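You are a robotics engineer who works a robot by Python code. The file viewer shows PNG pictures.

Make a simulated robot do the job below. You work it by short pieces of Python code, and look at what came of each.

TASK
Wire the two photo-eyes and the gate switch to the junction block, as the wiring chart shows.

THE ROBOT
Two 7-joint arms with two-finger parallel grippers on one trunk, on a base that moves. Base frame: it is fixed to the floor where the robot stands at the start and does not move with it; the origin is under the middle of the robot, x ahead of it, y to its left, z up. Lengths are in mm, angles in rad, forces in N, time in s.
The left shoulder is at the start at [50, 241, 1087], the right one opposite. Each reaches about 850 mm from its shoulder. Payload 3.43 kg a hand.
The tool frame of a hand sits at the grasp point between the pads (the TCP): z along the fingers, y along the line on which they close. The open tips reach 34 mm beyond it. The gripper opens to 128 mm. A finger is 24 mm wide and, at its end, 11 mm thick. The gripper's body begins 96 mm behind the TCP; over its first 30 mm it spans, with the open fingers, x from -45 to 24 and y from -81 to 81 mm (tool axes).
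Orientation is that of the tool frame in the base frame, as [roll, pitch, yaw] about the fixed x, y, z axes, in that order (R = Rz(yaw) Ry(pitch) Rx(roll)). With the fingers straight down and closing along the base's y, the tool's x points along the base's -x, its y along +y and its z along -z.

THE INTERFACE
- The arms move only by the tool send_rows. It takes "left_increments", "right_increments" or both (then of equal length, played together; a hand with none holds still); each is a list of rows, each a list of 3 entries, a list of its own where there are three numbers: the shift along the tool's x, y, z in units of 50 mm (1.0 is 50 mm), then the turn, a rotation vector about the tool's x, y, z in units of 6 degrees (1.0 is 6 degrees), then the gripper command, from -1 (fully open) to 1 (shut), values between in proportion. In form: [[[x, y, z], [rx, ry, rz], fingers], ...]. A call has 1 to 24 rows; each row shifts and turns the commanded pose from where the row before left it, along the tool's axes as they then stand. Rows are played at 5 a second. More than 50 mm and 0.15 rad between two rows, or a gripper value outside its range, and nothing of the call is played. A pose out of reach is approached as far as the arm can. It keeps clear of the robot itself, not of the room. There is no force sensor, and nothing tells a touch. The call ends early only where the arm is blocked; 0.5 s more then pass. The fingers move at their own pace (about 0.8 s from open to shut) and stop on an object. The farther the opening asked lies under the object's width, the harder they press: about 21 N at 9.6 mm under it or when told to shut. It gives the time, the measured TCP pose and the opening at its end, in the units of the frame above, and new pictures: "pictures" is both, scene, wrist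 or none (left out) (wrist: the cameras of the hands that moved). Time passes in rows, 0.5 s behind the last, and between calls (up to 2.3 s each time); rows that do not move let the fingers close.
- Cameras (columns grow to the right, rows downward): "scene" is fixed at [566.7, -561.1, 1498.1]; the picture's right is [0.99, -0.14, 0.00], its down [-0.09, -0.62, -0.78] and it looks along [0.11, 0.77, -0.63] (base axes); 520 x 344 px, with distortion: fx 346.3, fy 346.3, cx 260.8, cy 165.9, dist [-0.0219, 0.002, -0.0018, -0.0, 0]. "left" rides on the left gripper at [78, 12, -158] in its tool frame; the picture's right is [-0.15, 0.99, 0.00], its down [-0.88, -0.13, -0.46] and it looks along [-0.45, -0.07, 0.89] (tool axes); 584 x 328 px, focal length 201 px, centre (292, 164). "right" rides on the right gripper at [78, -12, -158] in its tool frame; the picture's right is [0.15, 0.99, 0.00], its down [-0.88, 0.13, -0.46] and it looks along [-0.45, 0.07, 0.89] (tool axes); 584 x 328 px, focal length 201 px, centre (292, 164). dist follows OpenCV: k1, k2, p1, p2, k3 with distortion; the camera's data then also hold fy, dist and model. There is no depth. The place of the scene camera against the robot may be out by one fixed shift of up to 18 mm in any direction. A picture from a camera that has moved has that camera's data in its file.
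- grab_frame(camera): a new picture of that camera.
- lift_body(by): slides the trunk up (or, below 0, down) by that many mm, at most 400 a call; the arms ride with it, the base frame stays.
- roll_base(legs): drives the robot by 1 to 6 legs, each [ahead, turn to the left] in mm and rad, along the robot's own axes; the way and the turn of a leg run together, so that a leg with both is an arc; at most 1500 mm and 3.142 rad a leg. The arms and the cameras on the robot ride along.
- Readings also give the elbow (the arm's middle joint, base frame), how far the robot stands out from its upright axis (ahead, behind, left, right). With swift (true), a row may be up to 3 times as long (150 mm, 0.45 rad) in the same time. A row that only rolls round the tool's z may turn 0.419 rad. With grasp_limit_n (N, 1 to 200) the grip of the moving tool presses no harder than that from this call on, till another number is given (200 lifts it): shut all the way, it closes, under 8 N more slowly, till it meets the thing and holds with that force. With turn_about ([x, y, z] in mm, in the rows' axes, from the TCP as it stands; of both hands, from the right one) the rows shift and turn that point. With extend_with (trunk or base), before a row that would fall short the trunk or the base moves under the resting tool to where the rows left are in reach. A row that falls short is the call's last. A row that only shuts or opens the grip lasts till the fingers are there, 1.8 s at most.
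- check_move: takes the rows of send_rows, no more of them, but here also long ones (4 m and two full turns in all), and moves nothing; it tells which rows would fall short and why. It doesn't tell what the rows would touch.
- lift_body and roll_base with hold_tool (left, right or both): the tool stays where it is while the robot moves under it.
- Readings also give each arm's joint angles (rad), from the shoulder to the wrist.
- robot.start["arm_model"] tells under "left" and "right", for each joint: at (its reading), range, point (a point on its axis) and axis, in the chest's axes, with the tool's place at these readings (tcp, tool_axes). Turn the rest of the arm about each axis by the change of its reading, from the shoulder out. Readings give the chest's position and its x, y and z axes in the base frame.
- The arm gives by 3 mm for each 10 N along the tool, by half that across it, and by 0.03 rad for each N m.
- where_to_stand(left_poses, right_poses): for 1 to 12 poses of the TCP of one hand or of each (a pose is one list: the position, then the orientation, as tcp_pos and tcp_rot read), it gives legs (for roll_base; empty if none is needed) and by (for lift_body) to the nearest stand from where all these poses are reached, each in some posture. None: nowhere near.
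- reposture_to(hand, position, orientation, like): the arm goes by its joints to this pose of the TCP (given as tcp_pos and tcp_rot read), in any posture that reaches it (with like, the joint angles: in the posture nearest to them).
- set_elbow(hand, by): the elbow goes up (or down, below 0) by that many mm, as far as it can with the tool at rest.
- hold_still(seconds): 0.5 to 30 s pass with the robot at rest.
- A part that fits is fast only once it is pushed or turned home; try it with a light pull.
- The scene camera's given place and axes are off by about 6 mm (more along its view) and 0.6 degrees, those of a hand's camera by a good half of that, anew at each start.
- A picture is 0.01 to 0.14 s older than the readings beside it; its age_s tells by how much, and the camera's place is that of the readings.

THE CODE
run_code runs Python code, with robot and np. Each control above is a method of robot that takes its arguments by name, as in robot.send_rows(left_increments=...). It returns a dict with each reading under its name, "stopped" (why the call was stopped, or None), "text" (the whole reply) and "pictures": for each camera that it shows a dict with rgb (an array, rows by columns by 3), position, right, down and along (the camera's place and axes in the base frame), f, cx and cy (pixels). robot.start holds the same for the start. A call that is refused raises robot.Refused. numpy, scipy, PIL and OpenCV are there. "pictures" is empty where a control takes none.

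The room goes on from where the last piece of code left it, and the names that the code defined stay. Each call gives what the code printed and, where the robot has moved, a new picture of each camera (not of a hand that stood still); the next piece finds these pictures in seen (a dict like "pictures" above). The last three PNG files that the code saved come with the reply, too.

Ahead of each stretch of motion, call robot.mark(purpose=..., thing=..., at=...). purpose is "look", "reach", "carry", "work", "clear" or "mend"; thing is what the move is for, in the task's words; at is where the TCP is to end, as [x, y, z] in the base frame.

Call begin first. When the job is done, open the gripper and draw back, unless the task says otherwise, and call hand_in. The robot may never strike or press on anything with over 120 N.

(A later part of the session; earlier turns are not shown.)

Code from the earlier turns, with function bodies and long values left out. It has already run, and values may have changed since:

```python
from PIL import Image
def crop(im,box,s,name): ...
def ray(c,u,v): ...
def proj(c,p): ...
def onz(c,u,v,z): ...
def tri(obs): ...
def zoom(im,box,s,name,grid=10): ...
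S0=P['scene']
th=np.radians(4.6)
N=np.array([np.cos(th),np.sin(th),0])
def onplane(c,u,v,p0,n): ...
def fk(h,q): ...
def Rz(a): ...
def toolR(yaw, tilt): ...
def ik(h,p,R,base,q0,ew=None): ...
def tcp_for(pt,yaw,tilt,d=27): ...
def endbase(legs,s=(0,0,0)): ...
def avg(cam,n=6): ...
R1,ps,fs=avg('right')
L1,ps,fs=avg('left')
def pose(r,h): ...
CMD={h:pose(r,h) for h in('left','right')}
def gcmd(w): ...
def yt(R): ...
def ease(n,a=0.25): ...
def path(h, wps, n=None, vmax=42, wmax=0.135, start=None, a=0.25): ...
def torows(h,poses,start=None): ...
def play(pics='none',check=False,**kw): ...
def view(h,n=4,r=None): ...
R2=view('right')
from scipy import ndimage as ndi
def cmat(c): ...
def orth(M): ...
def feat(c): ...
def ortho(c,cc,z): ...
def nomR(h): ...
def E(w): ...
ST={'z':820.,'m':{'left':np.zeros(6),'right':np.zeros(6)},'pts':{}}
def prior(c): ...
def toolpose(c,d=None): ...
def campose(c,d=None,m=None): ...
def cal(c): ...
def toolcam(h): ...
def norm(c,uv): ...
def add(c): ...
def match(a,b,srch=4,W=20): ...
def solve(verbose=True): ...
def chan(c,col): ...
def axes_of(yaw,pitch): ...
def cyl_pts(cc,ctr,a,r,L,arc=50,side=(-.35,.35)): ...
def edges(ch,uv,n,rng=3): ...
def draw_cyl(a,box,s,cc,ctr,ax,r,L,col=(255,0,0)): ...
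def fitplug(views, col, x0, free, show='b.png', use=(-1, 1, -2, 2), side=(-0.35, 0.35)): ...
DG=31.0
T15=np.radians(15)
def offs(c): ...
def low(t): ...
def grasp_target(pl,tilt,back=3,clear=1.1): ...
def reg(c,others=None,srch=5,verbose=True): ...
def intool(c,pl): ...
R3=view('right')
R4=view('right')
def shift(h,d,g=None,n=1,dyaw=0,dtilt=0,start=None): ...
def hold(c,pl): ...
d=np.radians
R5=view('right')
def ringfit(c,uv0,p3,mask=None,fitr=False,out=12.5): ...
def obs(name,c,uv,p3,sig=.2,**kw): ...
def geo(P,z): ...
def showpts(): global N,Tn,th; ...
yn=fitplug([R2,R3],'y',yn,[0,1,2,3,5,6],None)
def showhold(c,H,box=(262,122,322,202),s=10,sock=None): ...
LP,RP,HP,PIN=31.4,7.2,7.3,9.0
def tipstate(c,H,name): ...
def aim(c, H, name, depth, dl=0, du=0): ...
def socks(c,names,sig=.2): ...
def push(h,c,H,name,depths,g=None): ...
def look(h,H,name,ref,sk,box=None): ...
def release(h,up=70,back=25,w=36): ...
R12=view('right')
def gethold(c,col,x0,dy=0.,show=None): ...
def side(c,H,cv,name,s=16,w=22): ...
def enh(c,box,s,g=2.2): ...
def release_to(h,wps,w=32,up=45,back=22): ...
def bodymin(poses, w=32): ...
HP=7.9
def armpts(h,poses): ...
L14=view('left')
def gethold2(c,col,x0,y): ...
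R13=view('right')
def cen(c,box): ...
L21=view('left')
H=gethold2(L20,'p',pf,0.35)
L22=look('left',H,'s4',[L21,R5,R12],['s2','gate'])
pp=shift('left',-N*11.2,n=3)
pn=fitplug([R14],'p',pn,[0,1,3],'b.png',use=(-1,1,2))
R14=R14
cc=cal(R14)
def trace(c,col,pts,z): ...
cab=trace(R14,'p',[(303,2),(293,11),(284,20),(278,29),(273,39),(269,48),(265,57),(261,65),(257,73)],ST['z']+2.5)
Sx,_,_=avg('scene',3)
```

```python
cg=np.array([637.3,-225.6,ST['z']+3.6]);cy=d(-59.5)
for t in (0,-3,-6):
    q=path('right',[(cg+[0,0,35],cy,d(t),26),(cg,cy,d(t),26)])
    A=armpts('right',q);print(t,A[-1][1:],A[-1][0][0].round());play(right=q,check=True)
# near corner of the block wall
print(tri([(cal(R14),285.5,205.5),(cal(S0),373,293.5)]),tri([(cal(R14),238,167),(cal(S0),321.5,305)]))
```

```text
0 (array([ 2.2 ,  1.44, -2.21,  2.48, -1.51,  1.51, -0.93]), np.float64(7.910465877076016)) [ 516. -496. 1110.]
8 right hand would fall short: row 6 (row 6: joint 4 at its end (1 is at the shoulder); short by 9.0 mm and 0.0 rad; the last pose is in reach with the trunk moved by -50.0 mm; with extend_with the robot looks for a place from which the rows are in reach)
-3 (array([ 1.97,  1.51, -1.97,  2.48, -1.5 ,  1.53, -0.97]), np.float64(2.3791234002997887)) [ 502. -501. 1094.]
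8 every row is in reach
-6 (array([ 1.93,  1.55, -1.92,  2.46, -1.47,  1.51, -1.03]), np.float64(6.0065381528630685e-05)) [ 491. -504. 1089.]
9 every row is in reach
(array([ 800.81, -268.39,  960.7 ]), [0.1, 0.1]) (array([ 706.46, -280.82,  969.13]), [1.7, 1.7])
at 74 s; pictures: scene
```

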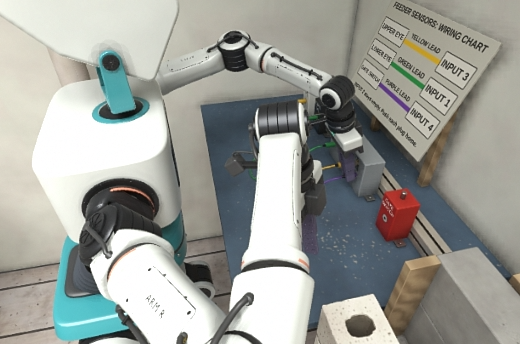

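```python
a_,b_=release_to('left',[([740,260,1040],th,d(5),128)],up=55)
print(bodymin(b_));play(left=b_,check=True)
robot.mark(purpose="clear",thing="purple plug in input 4",at=b_[-1][0].round().tolist())
r=play(left=a_+b_)
Lz=view('left');reg(Lz,[L1,R1,L21,R12],verbose=False)
R15=view('right');R15.update(d=R14['d'].copy(),prior=R14['prior'])
print(trace(R15,'p',[(273,39),(269,48),(265,57),(261,65)],ST['z']+2.5))
zoom(Lz['rgb'],(0,30,584,250),3,'b.png',20)
```

```text
[[ 84. 113. 144. 177. 208. 233. 255. 270. 274.]
 [ 12.  24.  44.  72. 102. 133. 162. 186. 194.]]
9 every row is in reach
left t 76.6 rows 12 pt [ 740.46  260.31 1038.12] err [ 0.39  0.41 -1.88] rot err mrad [-3.43 -2.01  0.8 ] open 127.7 elbow [522.4, 476.2, 1231.8] q [2.166, 0.649, -1.662, 1.676, 2.004, -1.733, 0.963]
matches [(4, 60), (3, 76), (39, 26), (15, 16)]
[[ 621.6  -198.69  821.92]
 [ 628.08 -209.93  821.92]
 [ 635.37 -221.33  821.92]
 [ 642.06 -232.42  821.92]]
at 77 s; pictures: scene, left, b.png
```

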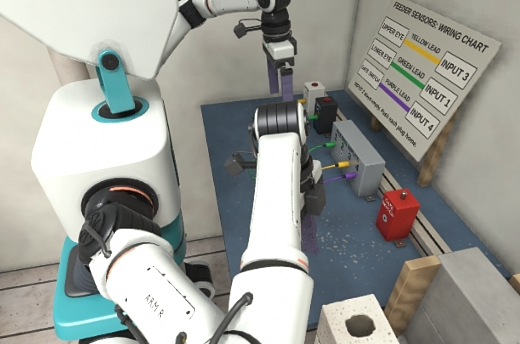

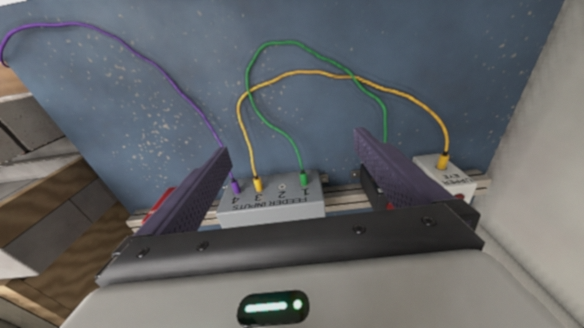

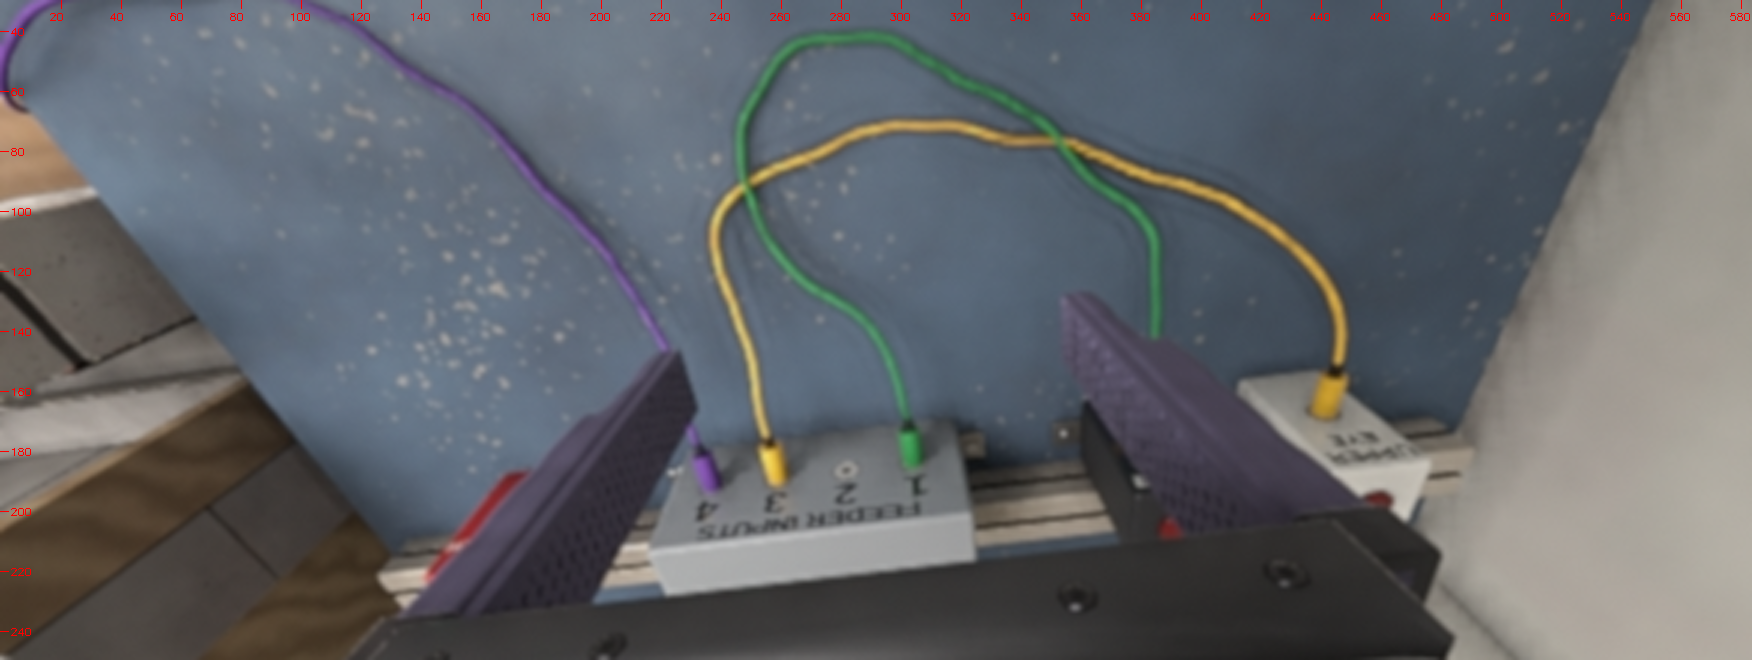

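```python
chL=chan(Lz,'p');cL=cal(Lz);cR=cal(R15);C3=[]
for p in trace(R15,'p',[(303,2),(293,11),(284,20),(278,29),(273,39),(269,48),(265,57),(261,65),(257,73),(253,78)],ST['z']+2.5):
    u,v=proj(cR,p);zs=np.arange(795,850,.5);Ps=np.array([onz(cR,u,v,z) for z in zs]);uv=proj(cL,Ps);val=ndi.map_coordinates(chL,uv.T[::-1],order=1,cval=-20);w=np.clip(val-(val.max()+val.min())/2,0,None)
    z=w@zs/w.sum();C3.append(onz(cR,u,v,z));print(C3[-1],round(z-ST['z'],1),round(val.max()))
zoom(Lz['rgb'],(0,0,120,90),10,'b.png',10)
```

```text
[ 602.63 -145.14  831.42] 12.0 54
[ 604.97 -160.1   832.89] 13.5 52
[ 608.75 -174.14  833.77] 14.4 59
[ 613.7  -185.64  833.88] 14.5 55
[ 620.7  -196.84  834.62] 15.2 53
[ 627.03 -207.86  833.31] 13.9 68
[ 634.5  -219.69  829.51] 10.1 49
[ 641.59 -231.55  825.4 ] 6.0 44
[ 649.57 -246.21  815.63] -3.8 21
[ 654.7  -259.06  806.21] -13.2 12
at 77 s; pictures: b.png
```

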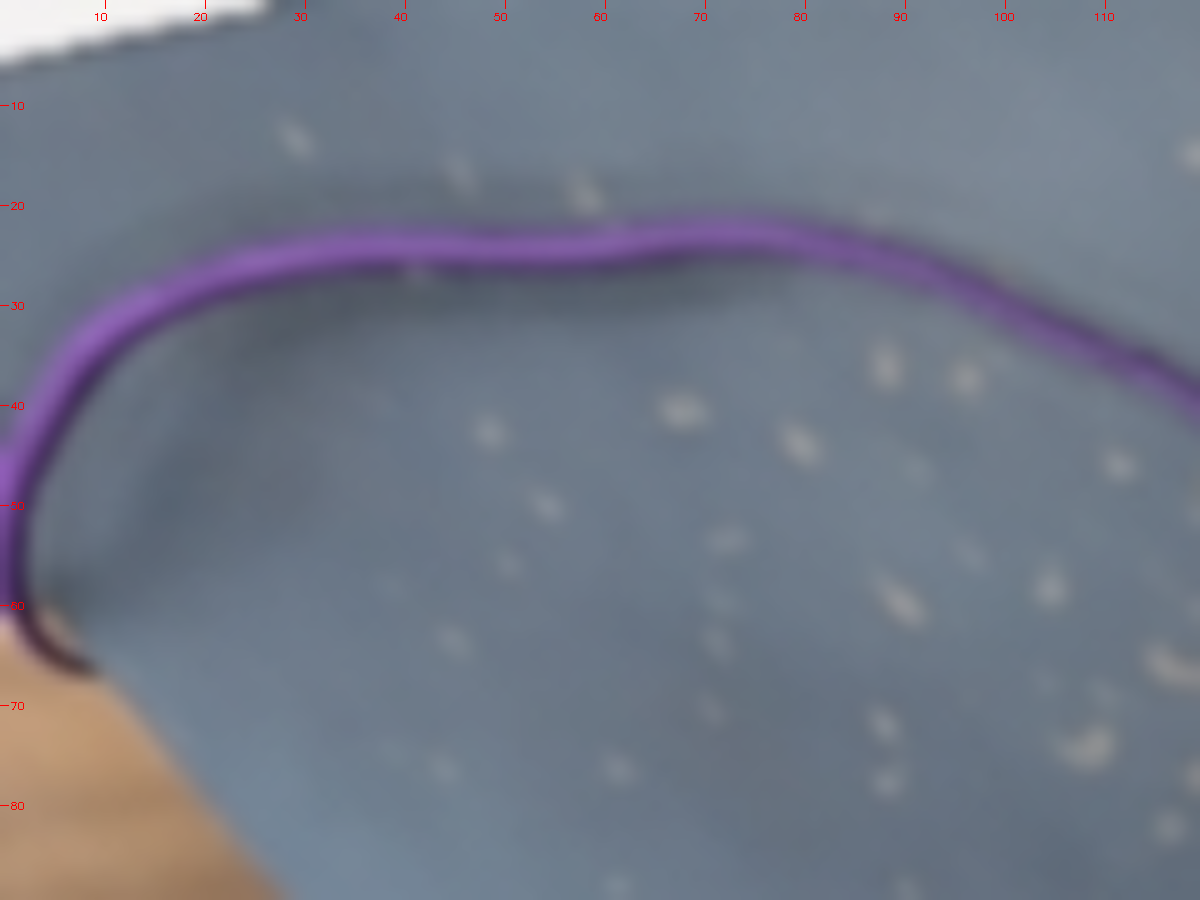

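```python
Tm=d(-5);cy=d(-59);cg=np.array([636.6,-223.2,ST['z']+2.0+4.03]);o=offs(R14)
pp=path('right',[(cg-o[0]+[2,2,48],cy,Tm,30),(cg-o[0],cy,Tm,30)],a=0.35)
play(right=pp,check=True)
robot.mark(purpose="mend",thing="purple lead, whose plug hangs over the table's edge",at=pp[-1][0].round().tolist())
r=play(right=pp)
R16=view('right');reg(R16,[R13,R14,R1,L14,S0],verbose=False);print(offs(R16))
p,R=toolpose(R16);print('tip clearance',min((p+R@[sx*12,sy*15,34])[2] for sx in(-1,1) for sy in(-1,1))-ST['z'],[(R.T@(q-p)).round(1) for q in C3[5:9]])
zoom(R16['rgb'],(230,90,360,220),8,'a.png',10)
```

```text
9 every row is in reach
right t 79.2 rows 9 pt [ 635.33 -222.68  825.62] err [-2.15  1.   -1.44] rot err mrad [ 3.51 -4.39  5.66] open 30.2 elbow [491.8, -505.3, 1090.0] q [1.857, 1.538, -1.843, 2.487, -1.482, 1.52, -1.007]
matches [(36, 77), (42, 80), (3, 62), (31, 47), (0, 61)]
(array([-2.23,  0.79, -1.69]), np.float64(0.003907556117404454), np.float64(-0.0005063097802932431))
tip clearance 1.7303755080442897 [array([17.8,  1. , 24.6]), array([ 3.5,  1.2, 27.2]), array([-10.6,   1.1,  30. ]), array([-28.1,   0.3,  38.3])]
at 79 s; pictures: scene, right, a.png
```

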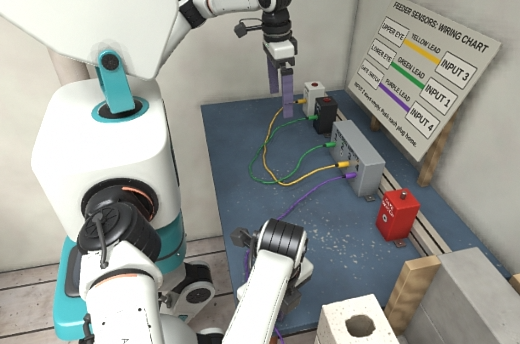

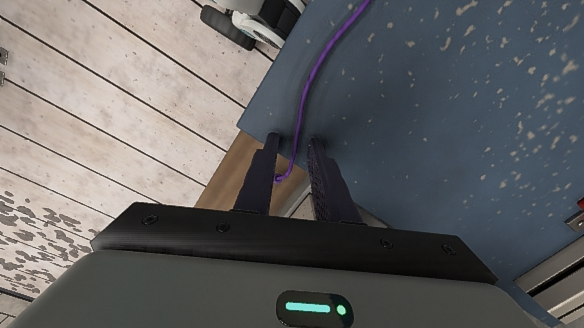

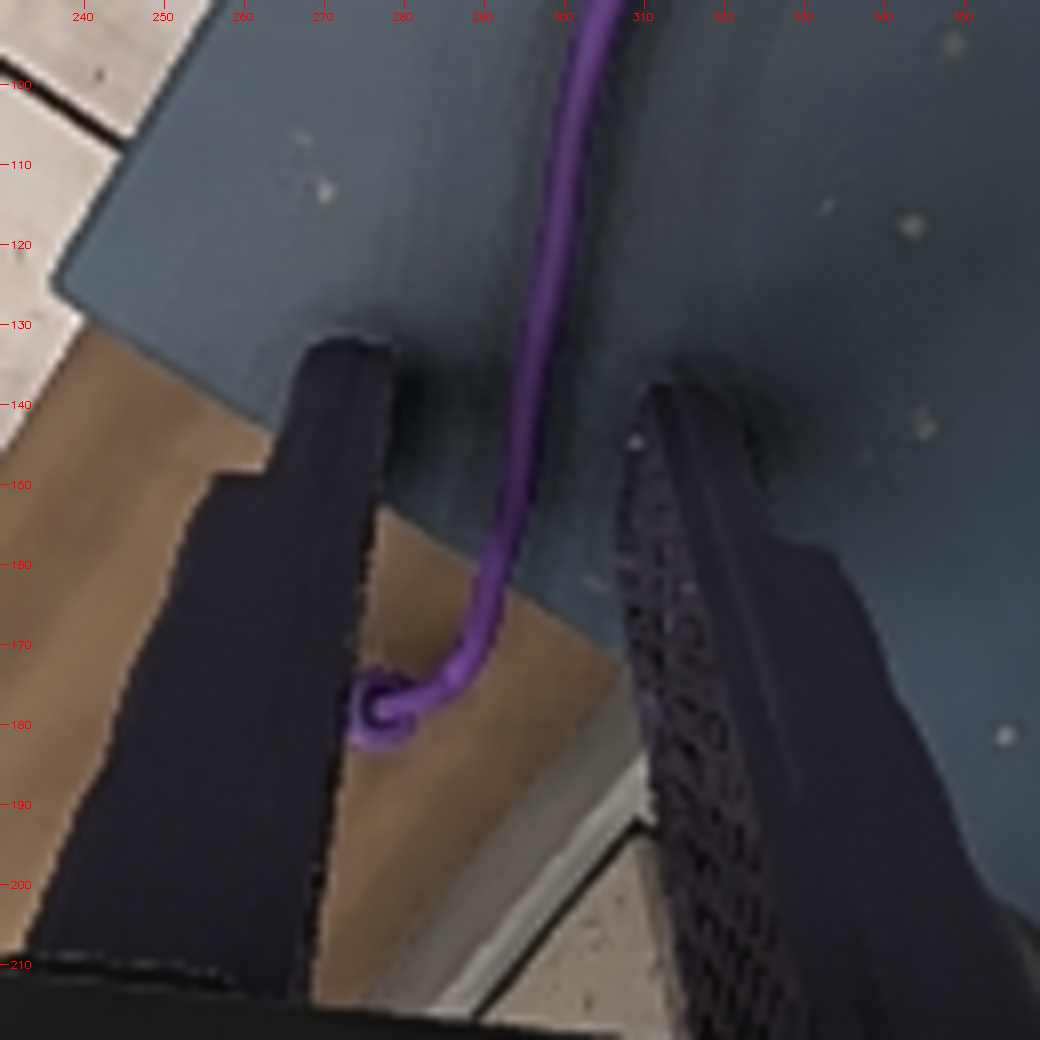

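```python
print(tri([(cal(R14),246.3,81.3),(cal(R16),277.3,178)]))
r=play(right=shift('right',[0.5,0.3,0],1.0))
R17=view('right');zoom(R17['rgb'],(230,90,360,220),8,'a.png',10)
Sx,_,_=avg('scene',3);zoom(Sx['rgb'],(230,270,340,344),8,'b.png',10)
```

```text
(array([ 661.92, -288.6 ,  758.7 ]), [0.2, 0.2])
right t 80.0 rows 1 pt [ 634.93 -222.48  824.32] err [-3.05  0.9  -2.74] rot err mrad [ 3.51 -4.39  4.66] open 3.6 elbow [497.0, -502.2, 1090.8] q [1.857, 1.532, -1.841, 2.485, -1.482, 1.52, -1.004]
at 80 s; pictures: scene, right, a.png, b.png
```

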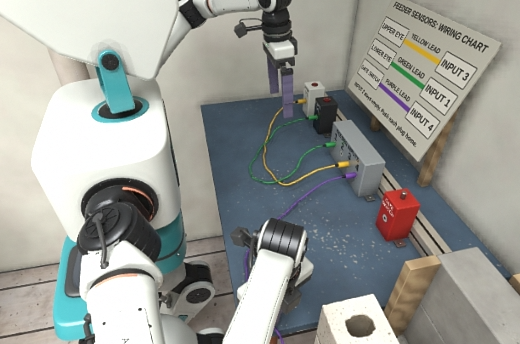

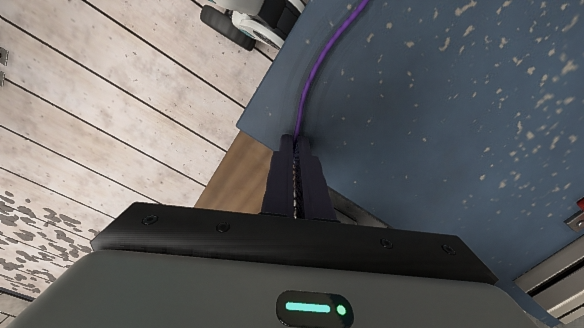

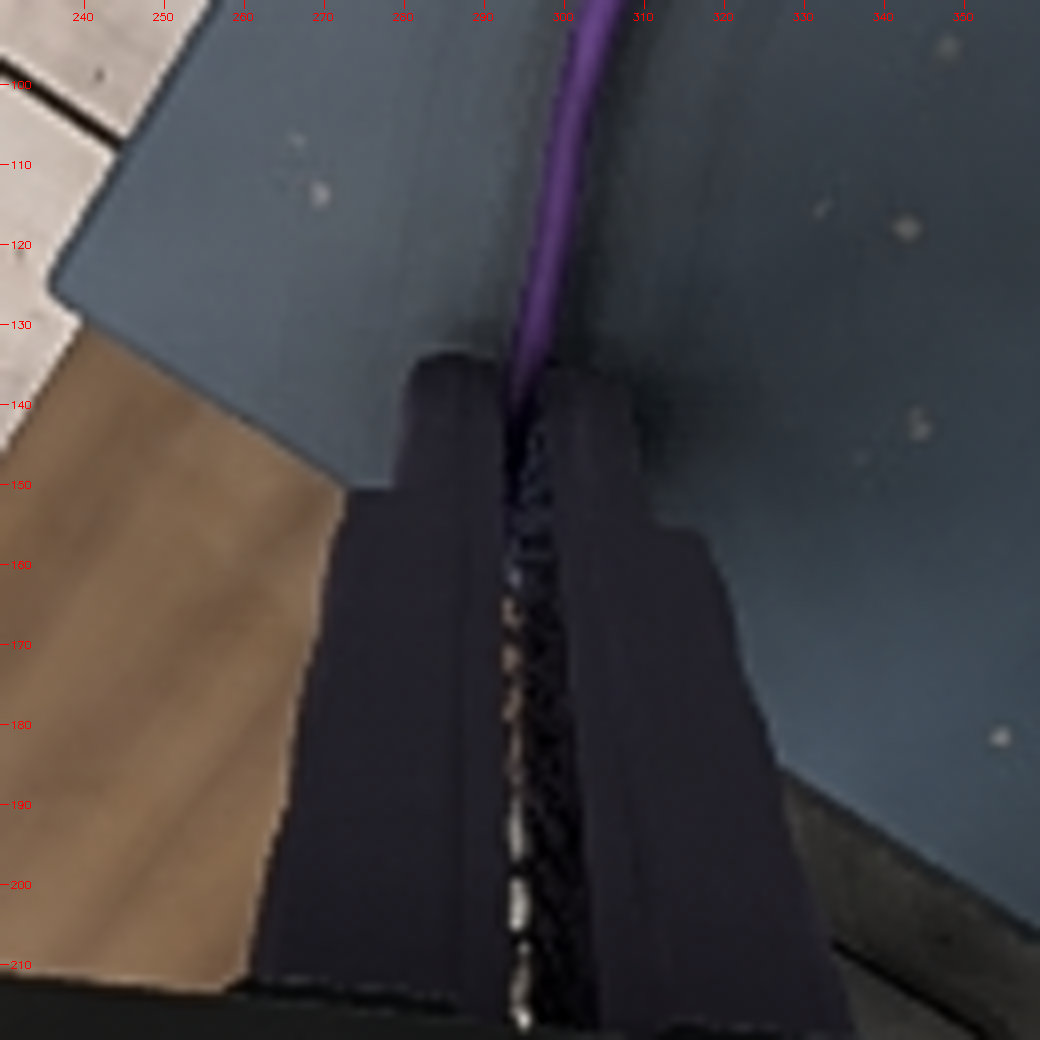

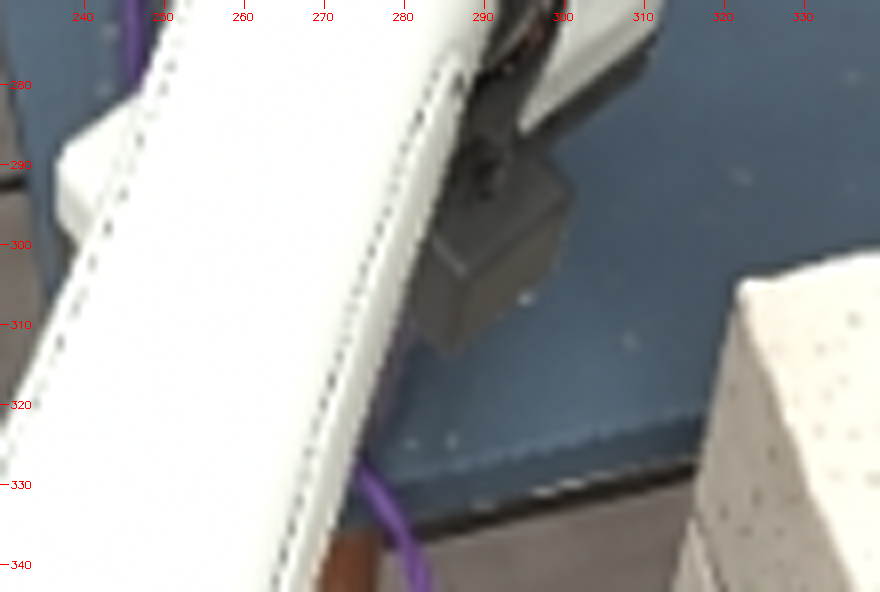

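```python
p0=CMD['right'][0]+CMD['right'][1][:,2]*DG
pp=path('right',[(p0+[0,18,85],cy,d(-3),None),(p0+[25,70,148],d(-52),d(3),None),([795,-122,972],d(-25),d(5),None)],vmax=28,a=0.3)
play(right=pp,check=True)
print(np.array([p+R[:,2]*DG+85*np.array([np.cos(yt(R)[0]),np.sin(yt(R)[0]),0])-[0,0,115] for p,R,_ in pp]).round())
```

```text
16 every row is in reach
[[ 682. -296.  715.]
 [ 682. -296.  725.]
 [ 682. -294.  740.]
 [ 682. -290.  760.]
 [ 682. -283.  784.]
 [ 683. -273.  808.]
 [ 691. -253.  835.]
 [ 705. -231.  855.]
 [ 721. -216.  860.]
 [ 743. -203.  860.]
 [ 772. -190.  860.]
 [ 805. -177.  859.]
 [ 833. -168.  858.]
 [ 854. -162.  858.]
 [ 868. -159.  857.]
 [ 872. -158.  857.]]
at 80 s; pictures: scene
```

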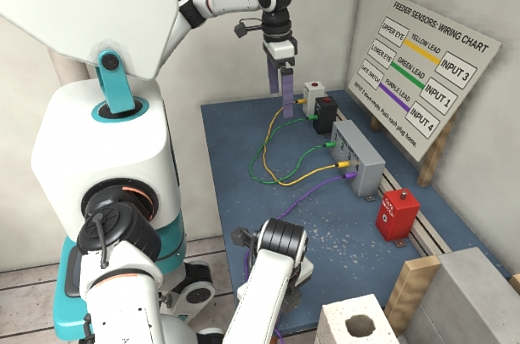

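```python
robot.mark(purpose="mend",thing="lift the purple plug back over the table",at=pp[-1][0].round().tolist())
r=play(right=pp)
Sx,_,_=avg('scene',3);Sx.update(hand='scene',d=S0['d'].copy(),prior=S0['prior'])
Ly=view('left');Ly.update(d=Lz['d'].copy(),prior=Lz['prior'])
zoom(Sx['rgb'],(230,150,450,320),6,'a.png',10);zoom(Ly['rgb'],(0,0,260,220),5,'b.png',10)
```

```text
right t 83.5 rows 16 pt [ 793.72 -121.02  971.61] err [-1.25  0.96 -0.38] rot err mrad [ 1.07  0.9  -3.21] open 3.6 elbow [647.8, -381.0, 1190.1] q [2.035, 0.822, -1.669, 1.85, -1.286, 1.721, -1.511]
at 84 s; pictures: scene, right, a.png, b.png
```

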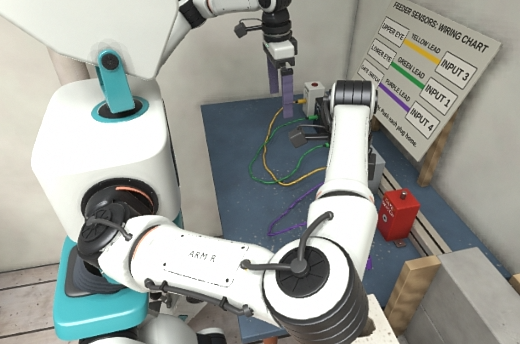

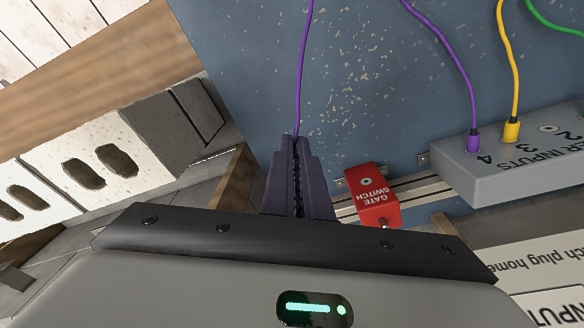

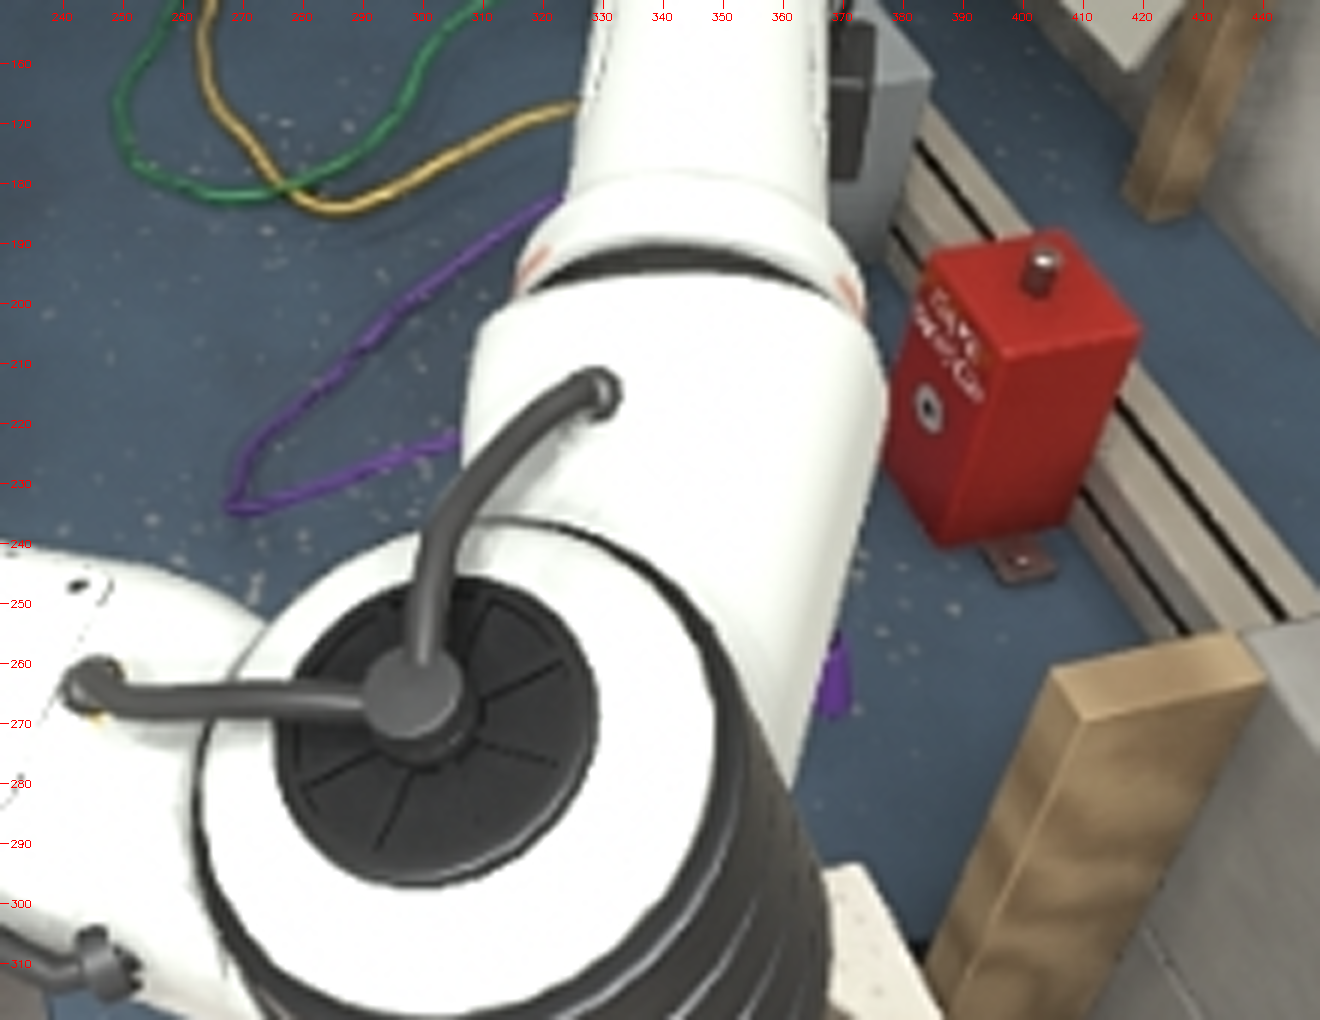

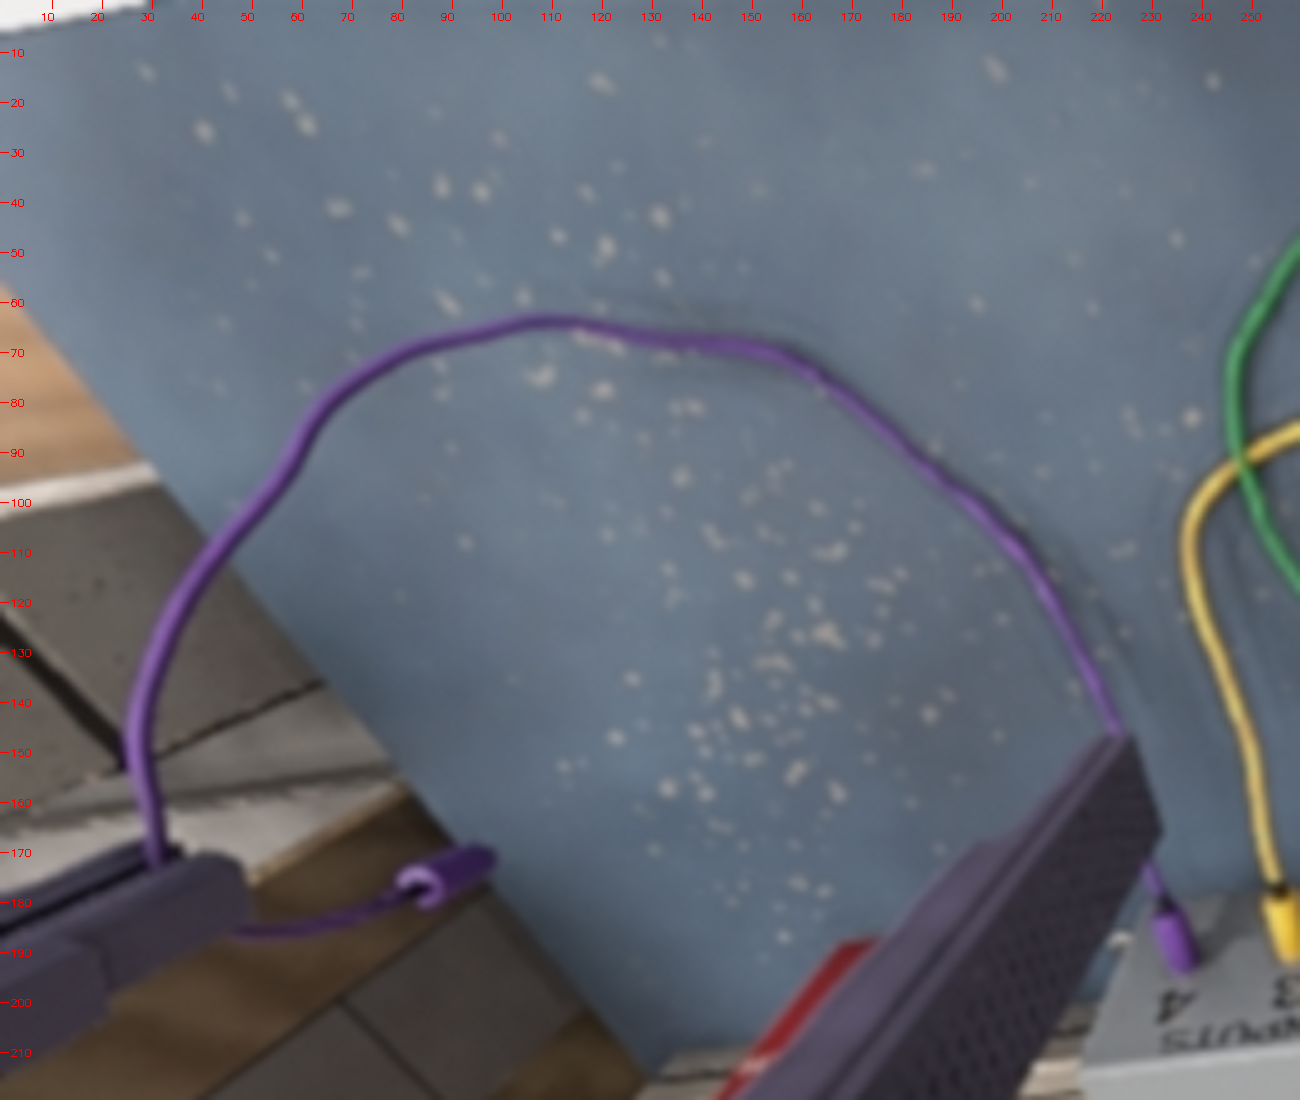

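```python
a1=tri([(cal(Ly),83.5,176.5),(cal(Sx),368.3,258.5)]);a2=tri([(cal(Ly),95.5,171),(cal(Sx),368,266.5)]);print(a1,a2,np.linalg.norm(a1[0]-a2[0]))
p0=CMD['right'][0]+CMD['right'][1][:,2]*DG;print(a1[0]-p0,a2[0]-p0)
```

```text
(array([ 849.77, -156.31,  896.01]), [0.0, 0.0]) (array([ 854.51, -157.31,  869.29]), [0.4, 0.4]) 27.152787466330565
[ 54.77 -34.31 -75.99] [  59.51  -35.31 -102.71]
at 84 s; pictures: none, as the robot has not moved
```

```python
f=np.array([np.cos(d(-27)),np.sin(d(-27)),0]);zz=np.array([0,0,1.])
pp=path('right',[(p0-f*16-zz*39,d(-25),d(5),None),(p0-f*66-zz*76,d(-25),d(6),None),(p0-f*112+zz*(828.5-p0[2]),d(-25),d(8),None)],vmax=20,a=0.2)
play(right=pp,check=True)
robot.mark(purpose="mend",thing="lay the purple plug down on the table",at=pp[-1][0].round().tolist())
r=play(right=pp)
Sx,_,_=avg('scene',3);Sx.update(hand='scene',d=S0['d'].copy(),prior=S0['prior'])
Ly=view('left');Ly.update(d=Lz['d'].copy(),prior=Lz['prior'])
zoom(Sx['rgb'],(230,150,450,320),6,'a.png',10);zoom(Ly['rgb'],(0,0,260,220),5,'b.png',10)
```

```text
12 every row is in reach
right t 86.9 rows 12 pt [693.42 -70.12 826.2 ] err [-1.9   0.83 -2.3 ] rot err mrad [ 6.66 -3.52  0.8 ] open 3.6 elbow [679.7, -350.2, 1147.9] q [1.841, 0.712, -1.838, 2.302, -1.597, 1.443, -0.969]
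at 87 s; pictures: scene, right, a.png, b.png
```

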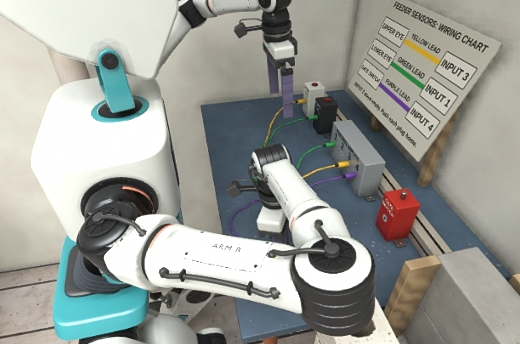

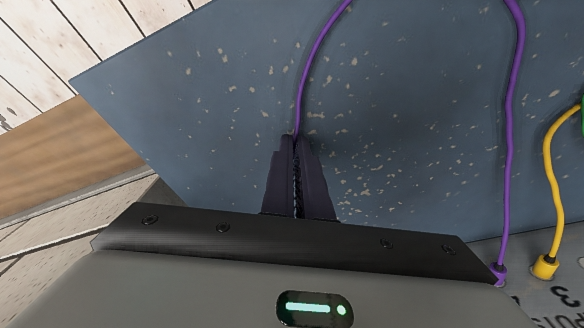

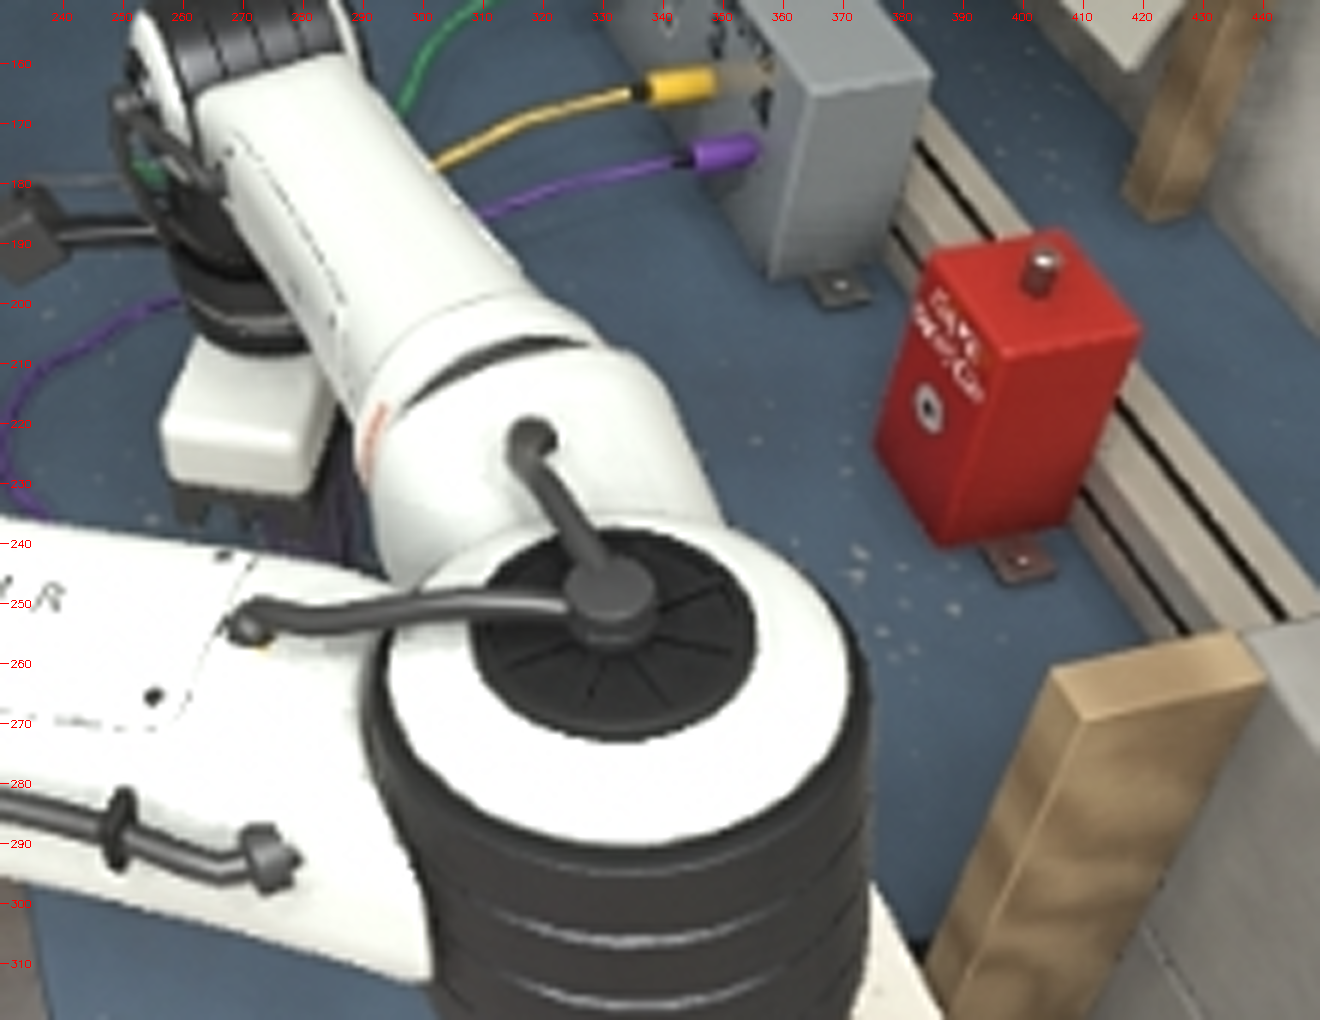

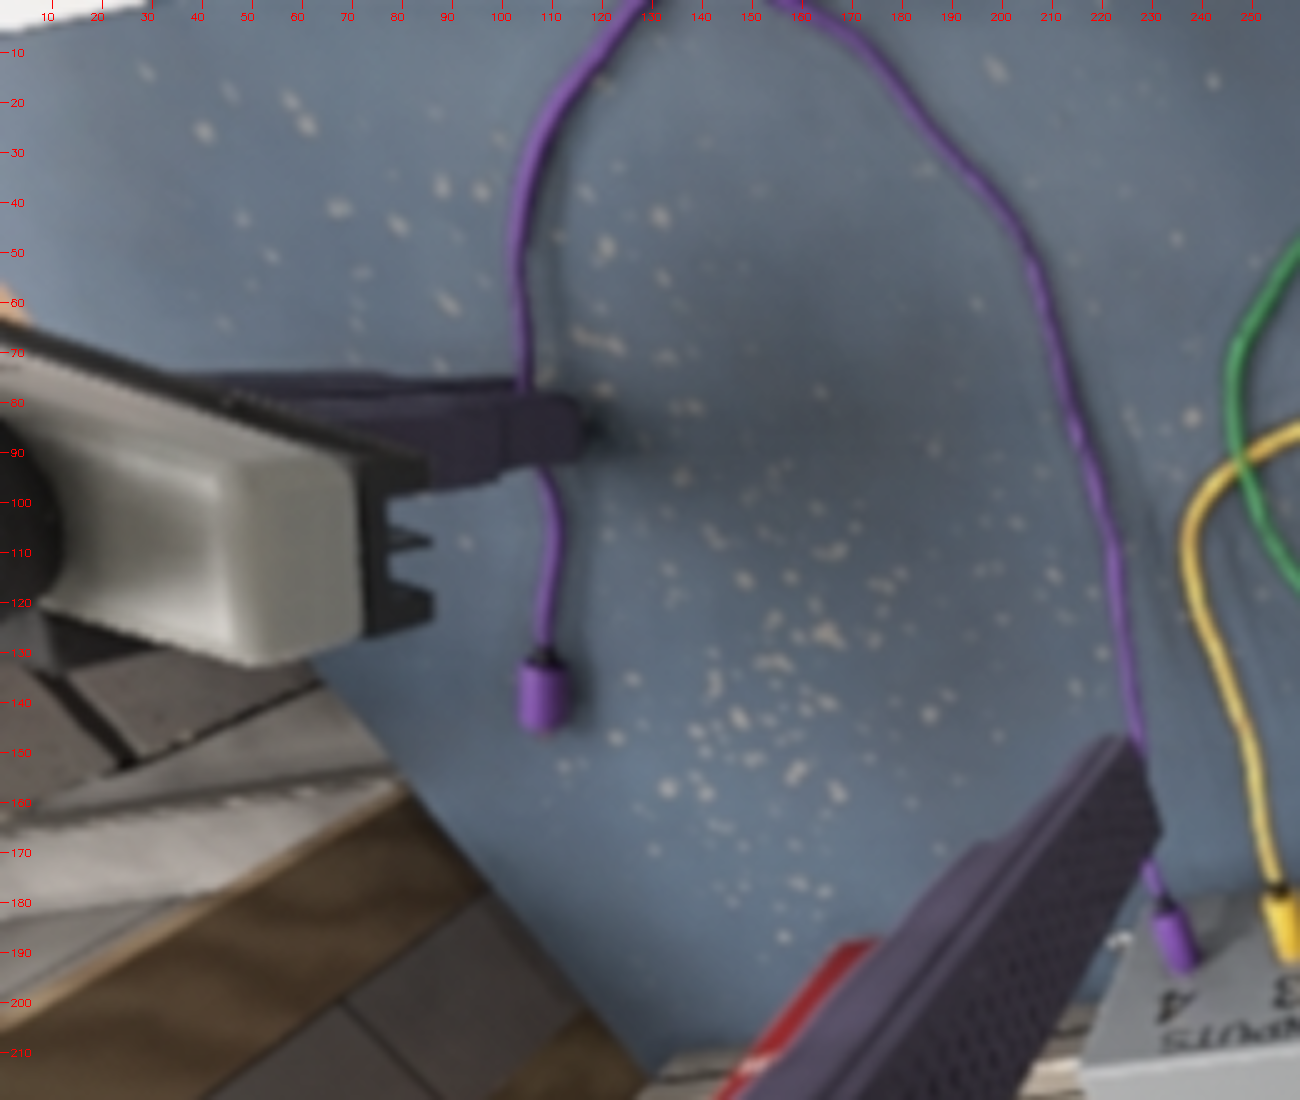

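```python
c0=onz(cal(Ly),108.5,139,ST['z']+HP)
pn=fitplug([Ly],'p',[*c0,d(-38),0,RP,LP],[0,1,3],'b.png')
a_=shift('right',[0,0,0],gcmd(36))*2
robot.mark(purpose="mend",thing="let go of the purple lead",at=a_[0][0].round().tolist())
r=play(right=a_)
Ly=view('left');Ly.update(d=Lz['d'].copy(),prior=Lz['prior'])
pn=fitplug([Ly],'p',pn,[0,1,3],'b.png');zoom(Ly['rgb'],(0,0,260,220),4,'c.png',10)
```

```text
plug [ 799.06 -131.07  827.43] h 7.9 yaw -31.06 pitch 0.0 r,L [ 7.2 31.4] rms 0.26
right t 87.8 rows 2 pt [693.49 -70.03 826.21] err [-1.8   1.13 -2.3 ] rot err mrad [-0.47 -2.4   0.82] open 35.4 elbow [681.1, -347.2, 1149.8] q [1.843, 0.703, -1.838, 2.297, -1.593, 1.45, -0.967]
plug [ 799.4  -129.9   827.43] h 7.9 yaw -28.74 pitch 0.0 r,L [ 7.2 31.4] rms 0.23
at 88 s; pictures: scene, right, b.png, c.png
```

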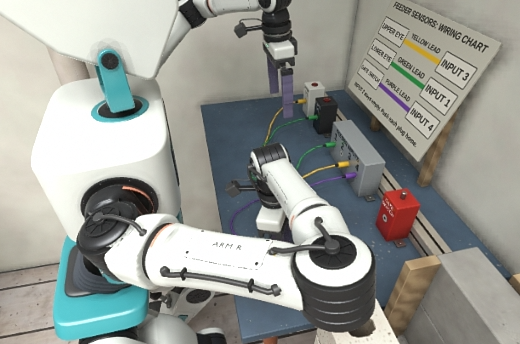

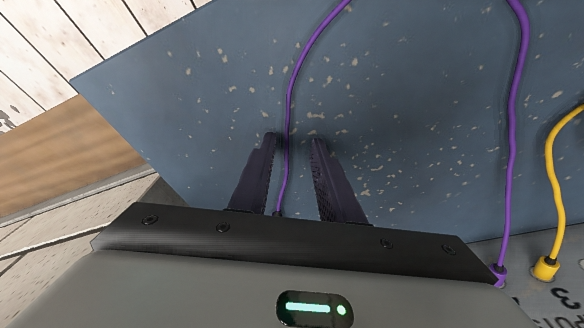

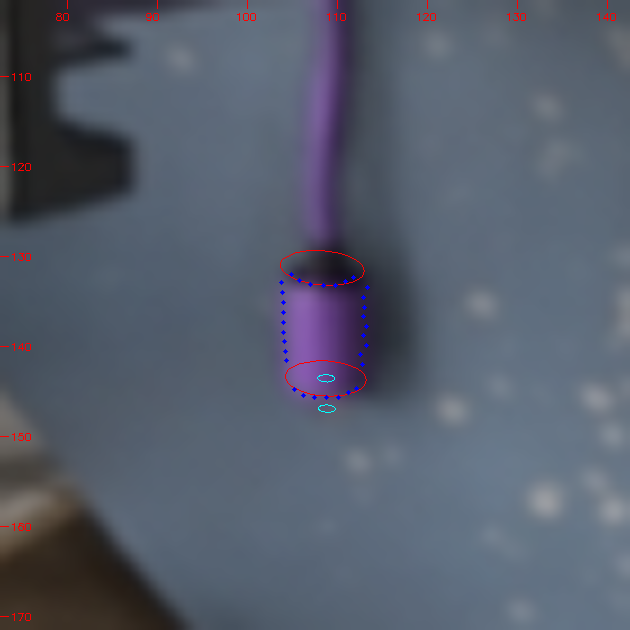

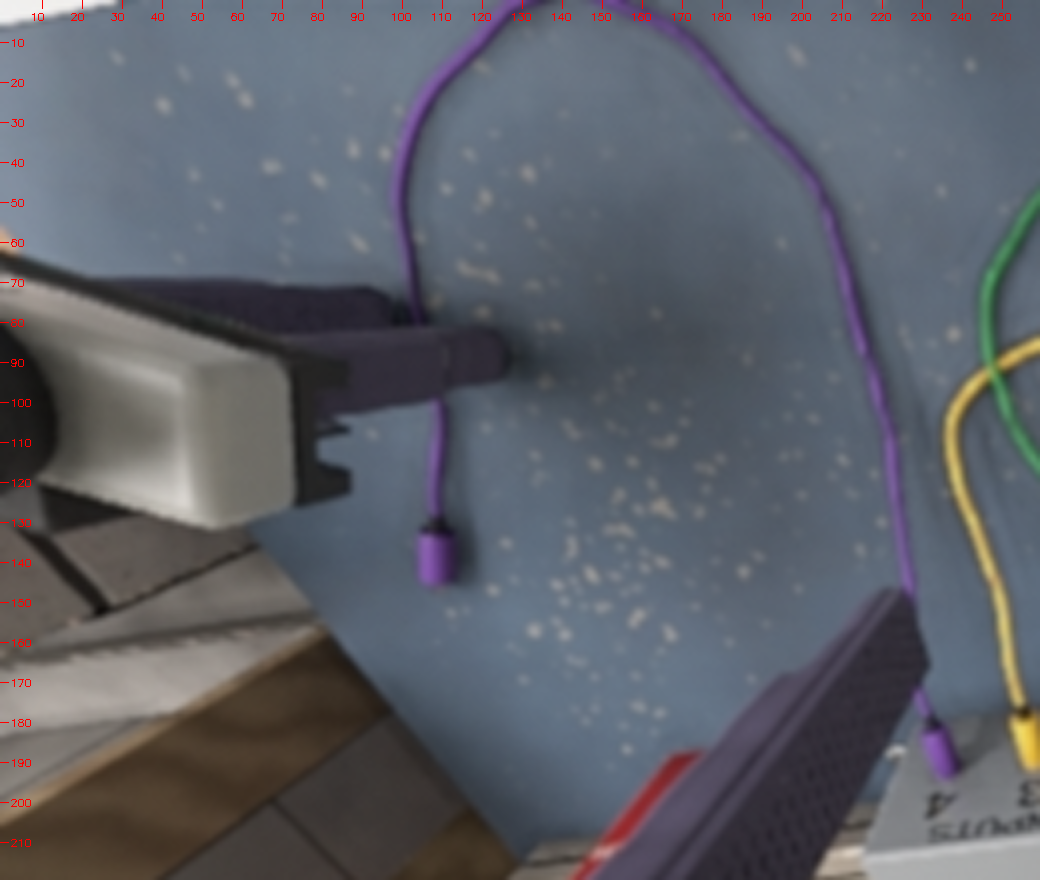

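```python
o=(np.array([-1.7,0.7,-1.6]),0.002,0.0);g=grasp_target(pn,T15,clear=2.4,back=3)-o[0];gy=pn[3]
p0=CMD['right'][0]+CMD['right'][1][:,2]*DG
pp=path('right',[(p0+[10,-7,22],d(-26),d(10),40),(g-toolR(gy,T15)[:,2]*26-axes_of(gy,0)[0]*8,gy,T15,None),(g,gy,T15,None)],vmax=25,a=0.3)
robot.mark(purpose="reach",thing="purple lead's right plug",at=pp[-1][0].round().tolist())
r=play(right=pp)
R18=view('right');reg(R18,[R13,R1,R2,R3,R5,L14],verbose=False);print({k:proj(cal(R18),v).round(1) for k,v in ST['pts'].items()})
pn=fitplug([R18],'p',pn,[0,1,3],'a.png',use=(-1,1,2));intool(R18,pn);print(offs(R18))
```

```text
right t 90.1 rows 9 pt [ 795.21 -127.36  828.25] err [-3.24  1.8  -1.27] rot err mrad [-0.12  0.98  0.79] open 39.6 elbow [664.7, -381.7, 1141.3] q [1.848, 0.827, -1.902, 2.098, -1.719, 1.459, -1.208]
matches [(36, 70), (3, 51), (5, 26), (6, 28), (8, 52), (31, 38)]
{'gate': array([410., 244.]), 'lower': array([1624.9,   49.4]), 's1': array([911.1, 163.5]), 's2': array([788.8, 183.1]), 's3': array([689. , 199.1]), 's4': array([606.1, 212.5]), 'upper': array([3077.9, -183.5])}
plug [ 798.47 -127.3   827.43] h 7.99 yaw -28.98 pitch 0.0 r,L [ 7.2 31.4] rms 0.14
plug in tool [-1.41  1.68 32.58] dyaw -0.18 tilt 14.99 tip clearance 3.13
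(array([-2.36,  1.23, -0.94]), np.float64(-0.0011235940508664832), np.float64(-0.00012177901231807953))
at 90 s; pictures: scene, right, a.png
```

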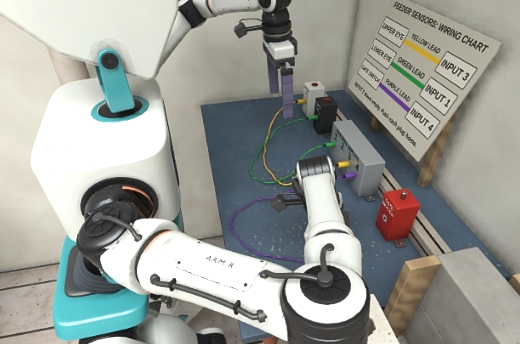

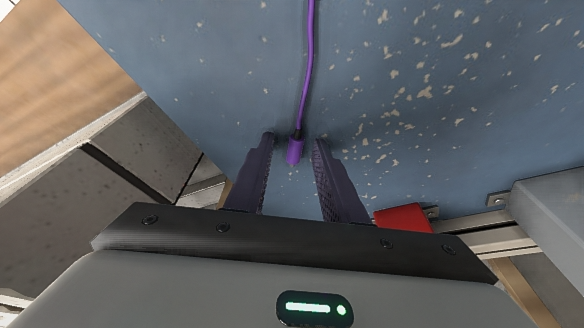

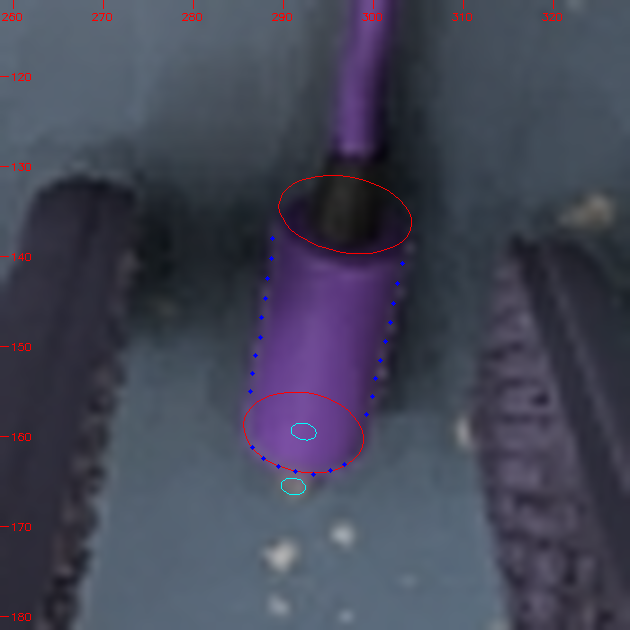

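```python
a=axes_of(pn[3],0);s1_=shift('right',-a[0]*1.2+a[1]*1.9+[0,0,-2.1],gcmd(26))
r=play(right=s1_+[(s1_[0][0],s1_[0][1],1.0)])
R19=view('right');reg(R19,[R18,R13,R5,R2],verbose=False)
H=gethold(R19,'p',pn,show='b.png');print(H,offs(R19));intool(R19,pn)
H=gethold2(R19,'p',pn,-0.25);print('yellow for comparison',gethold(R4,'y',yn))
BR=(262,122,322,202)
Image.fromarray(np.hstack([showhold(R19,H,BR),enh(R19,BR,10,1.6),enh(R4,BR,10,1.3)])).save('a.png')
```

```text
right t 90.7 rows 2 pt [ 796.41 -126.16  826.85] err [-1.91  0.75 -0.57] rot err mrad [-0.12  0.98  0.79] open 13.6 elbow [664.8, -380.6, 1141.9] q [1.843, 0.82, -1.902, 2.094, -1.723, 1.457, -1.203]
matches [(45, 78), (36, 75), (8, 49), (5, 30)]
plug [ 798.06 -127.78  827.39] h 7.9 yaw -28.81 pitch 0.0 r,L [ 7.2 31.4] rms 0.46
(array([-2.42, -0.63, 30.72]), array([-0.97, -0.  ,  0.26])) (array([-1.96,  0.77, -0.95]), np.float64(-0.001316599040972477), np.float64(0.00016147849359932076))
plug in tool [-2.55 -0.02 30.71] dyaw -0.17 tilt 15.01 tip clearance 0.99
plug [ 798.06 -127.78  827.39] h 7.9 yaw -28.81 pitch 0.0 r,L [ 7.2 31.4] rms 0.46
plug [ 883.29 -145.74  827.39] h 7.9 yaw -86.66 pitch 0.0 r,L [ 7.2 31.4] rms 0.35
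yellow for comparison (array([-2.49, -0.38, 30.31]), array([-0.97,  0.  ,  0.26]))
at 91 s; pictures: scene, right, b.png, a.png
```

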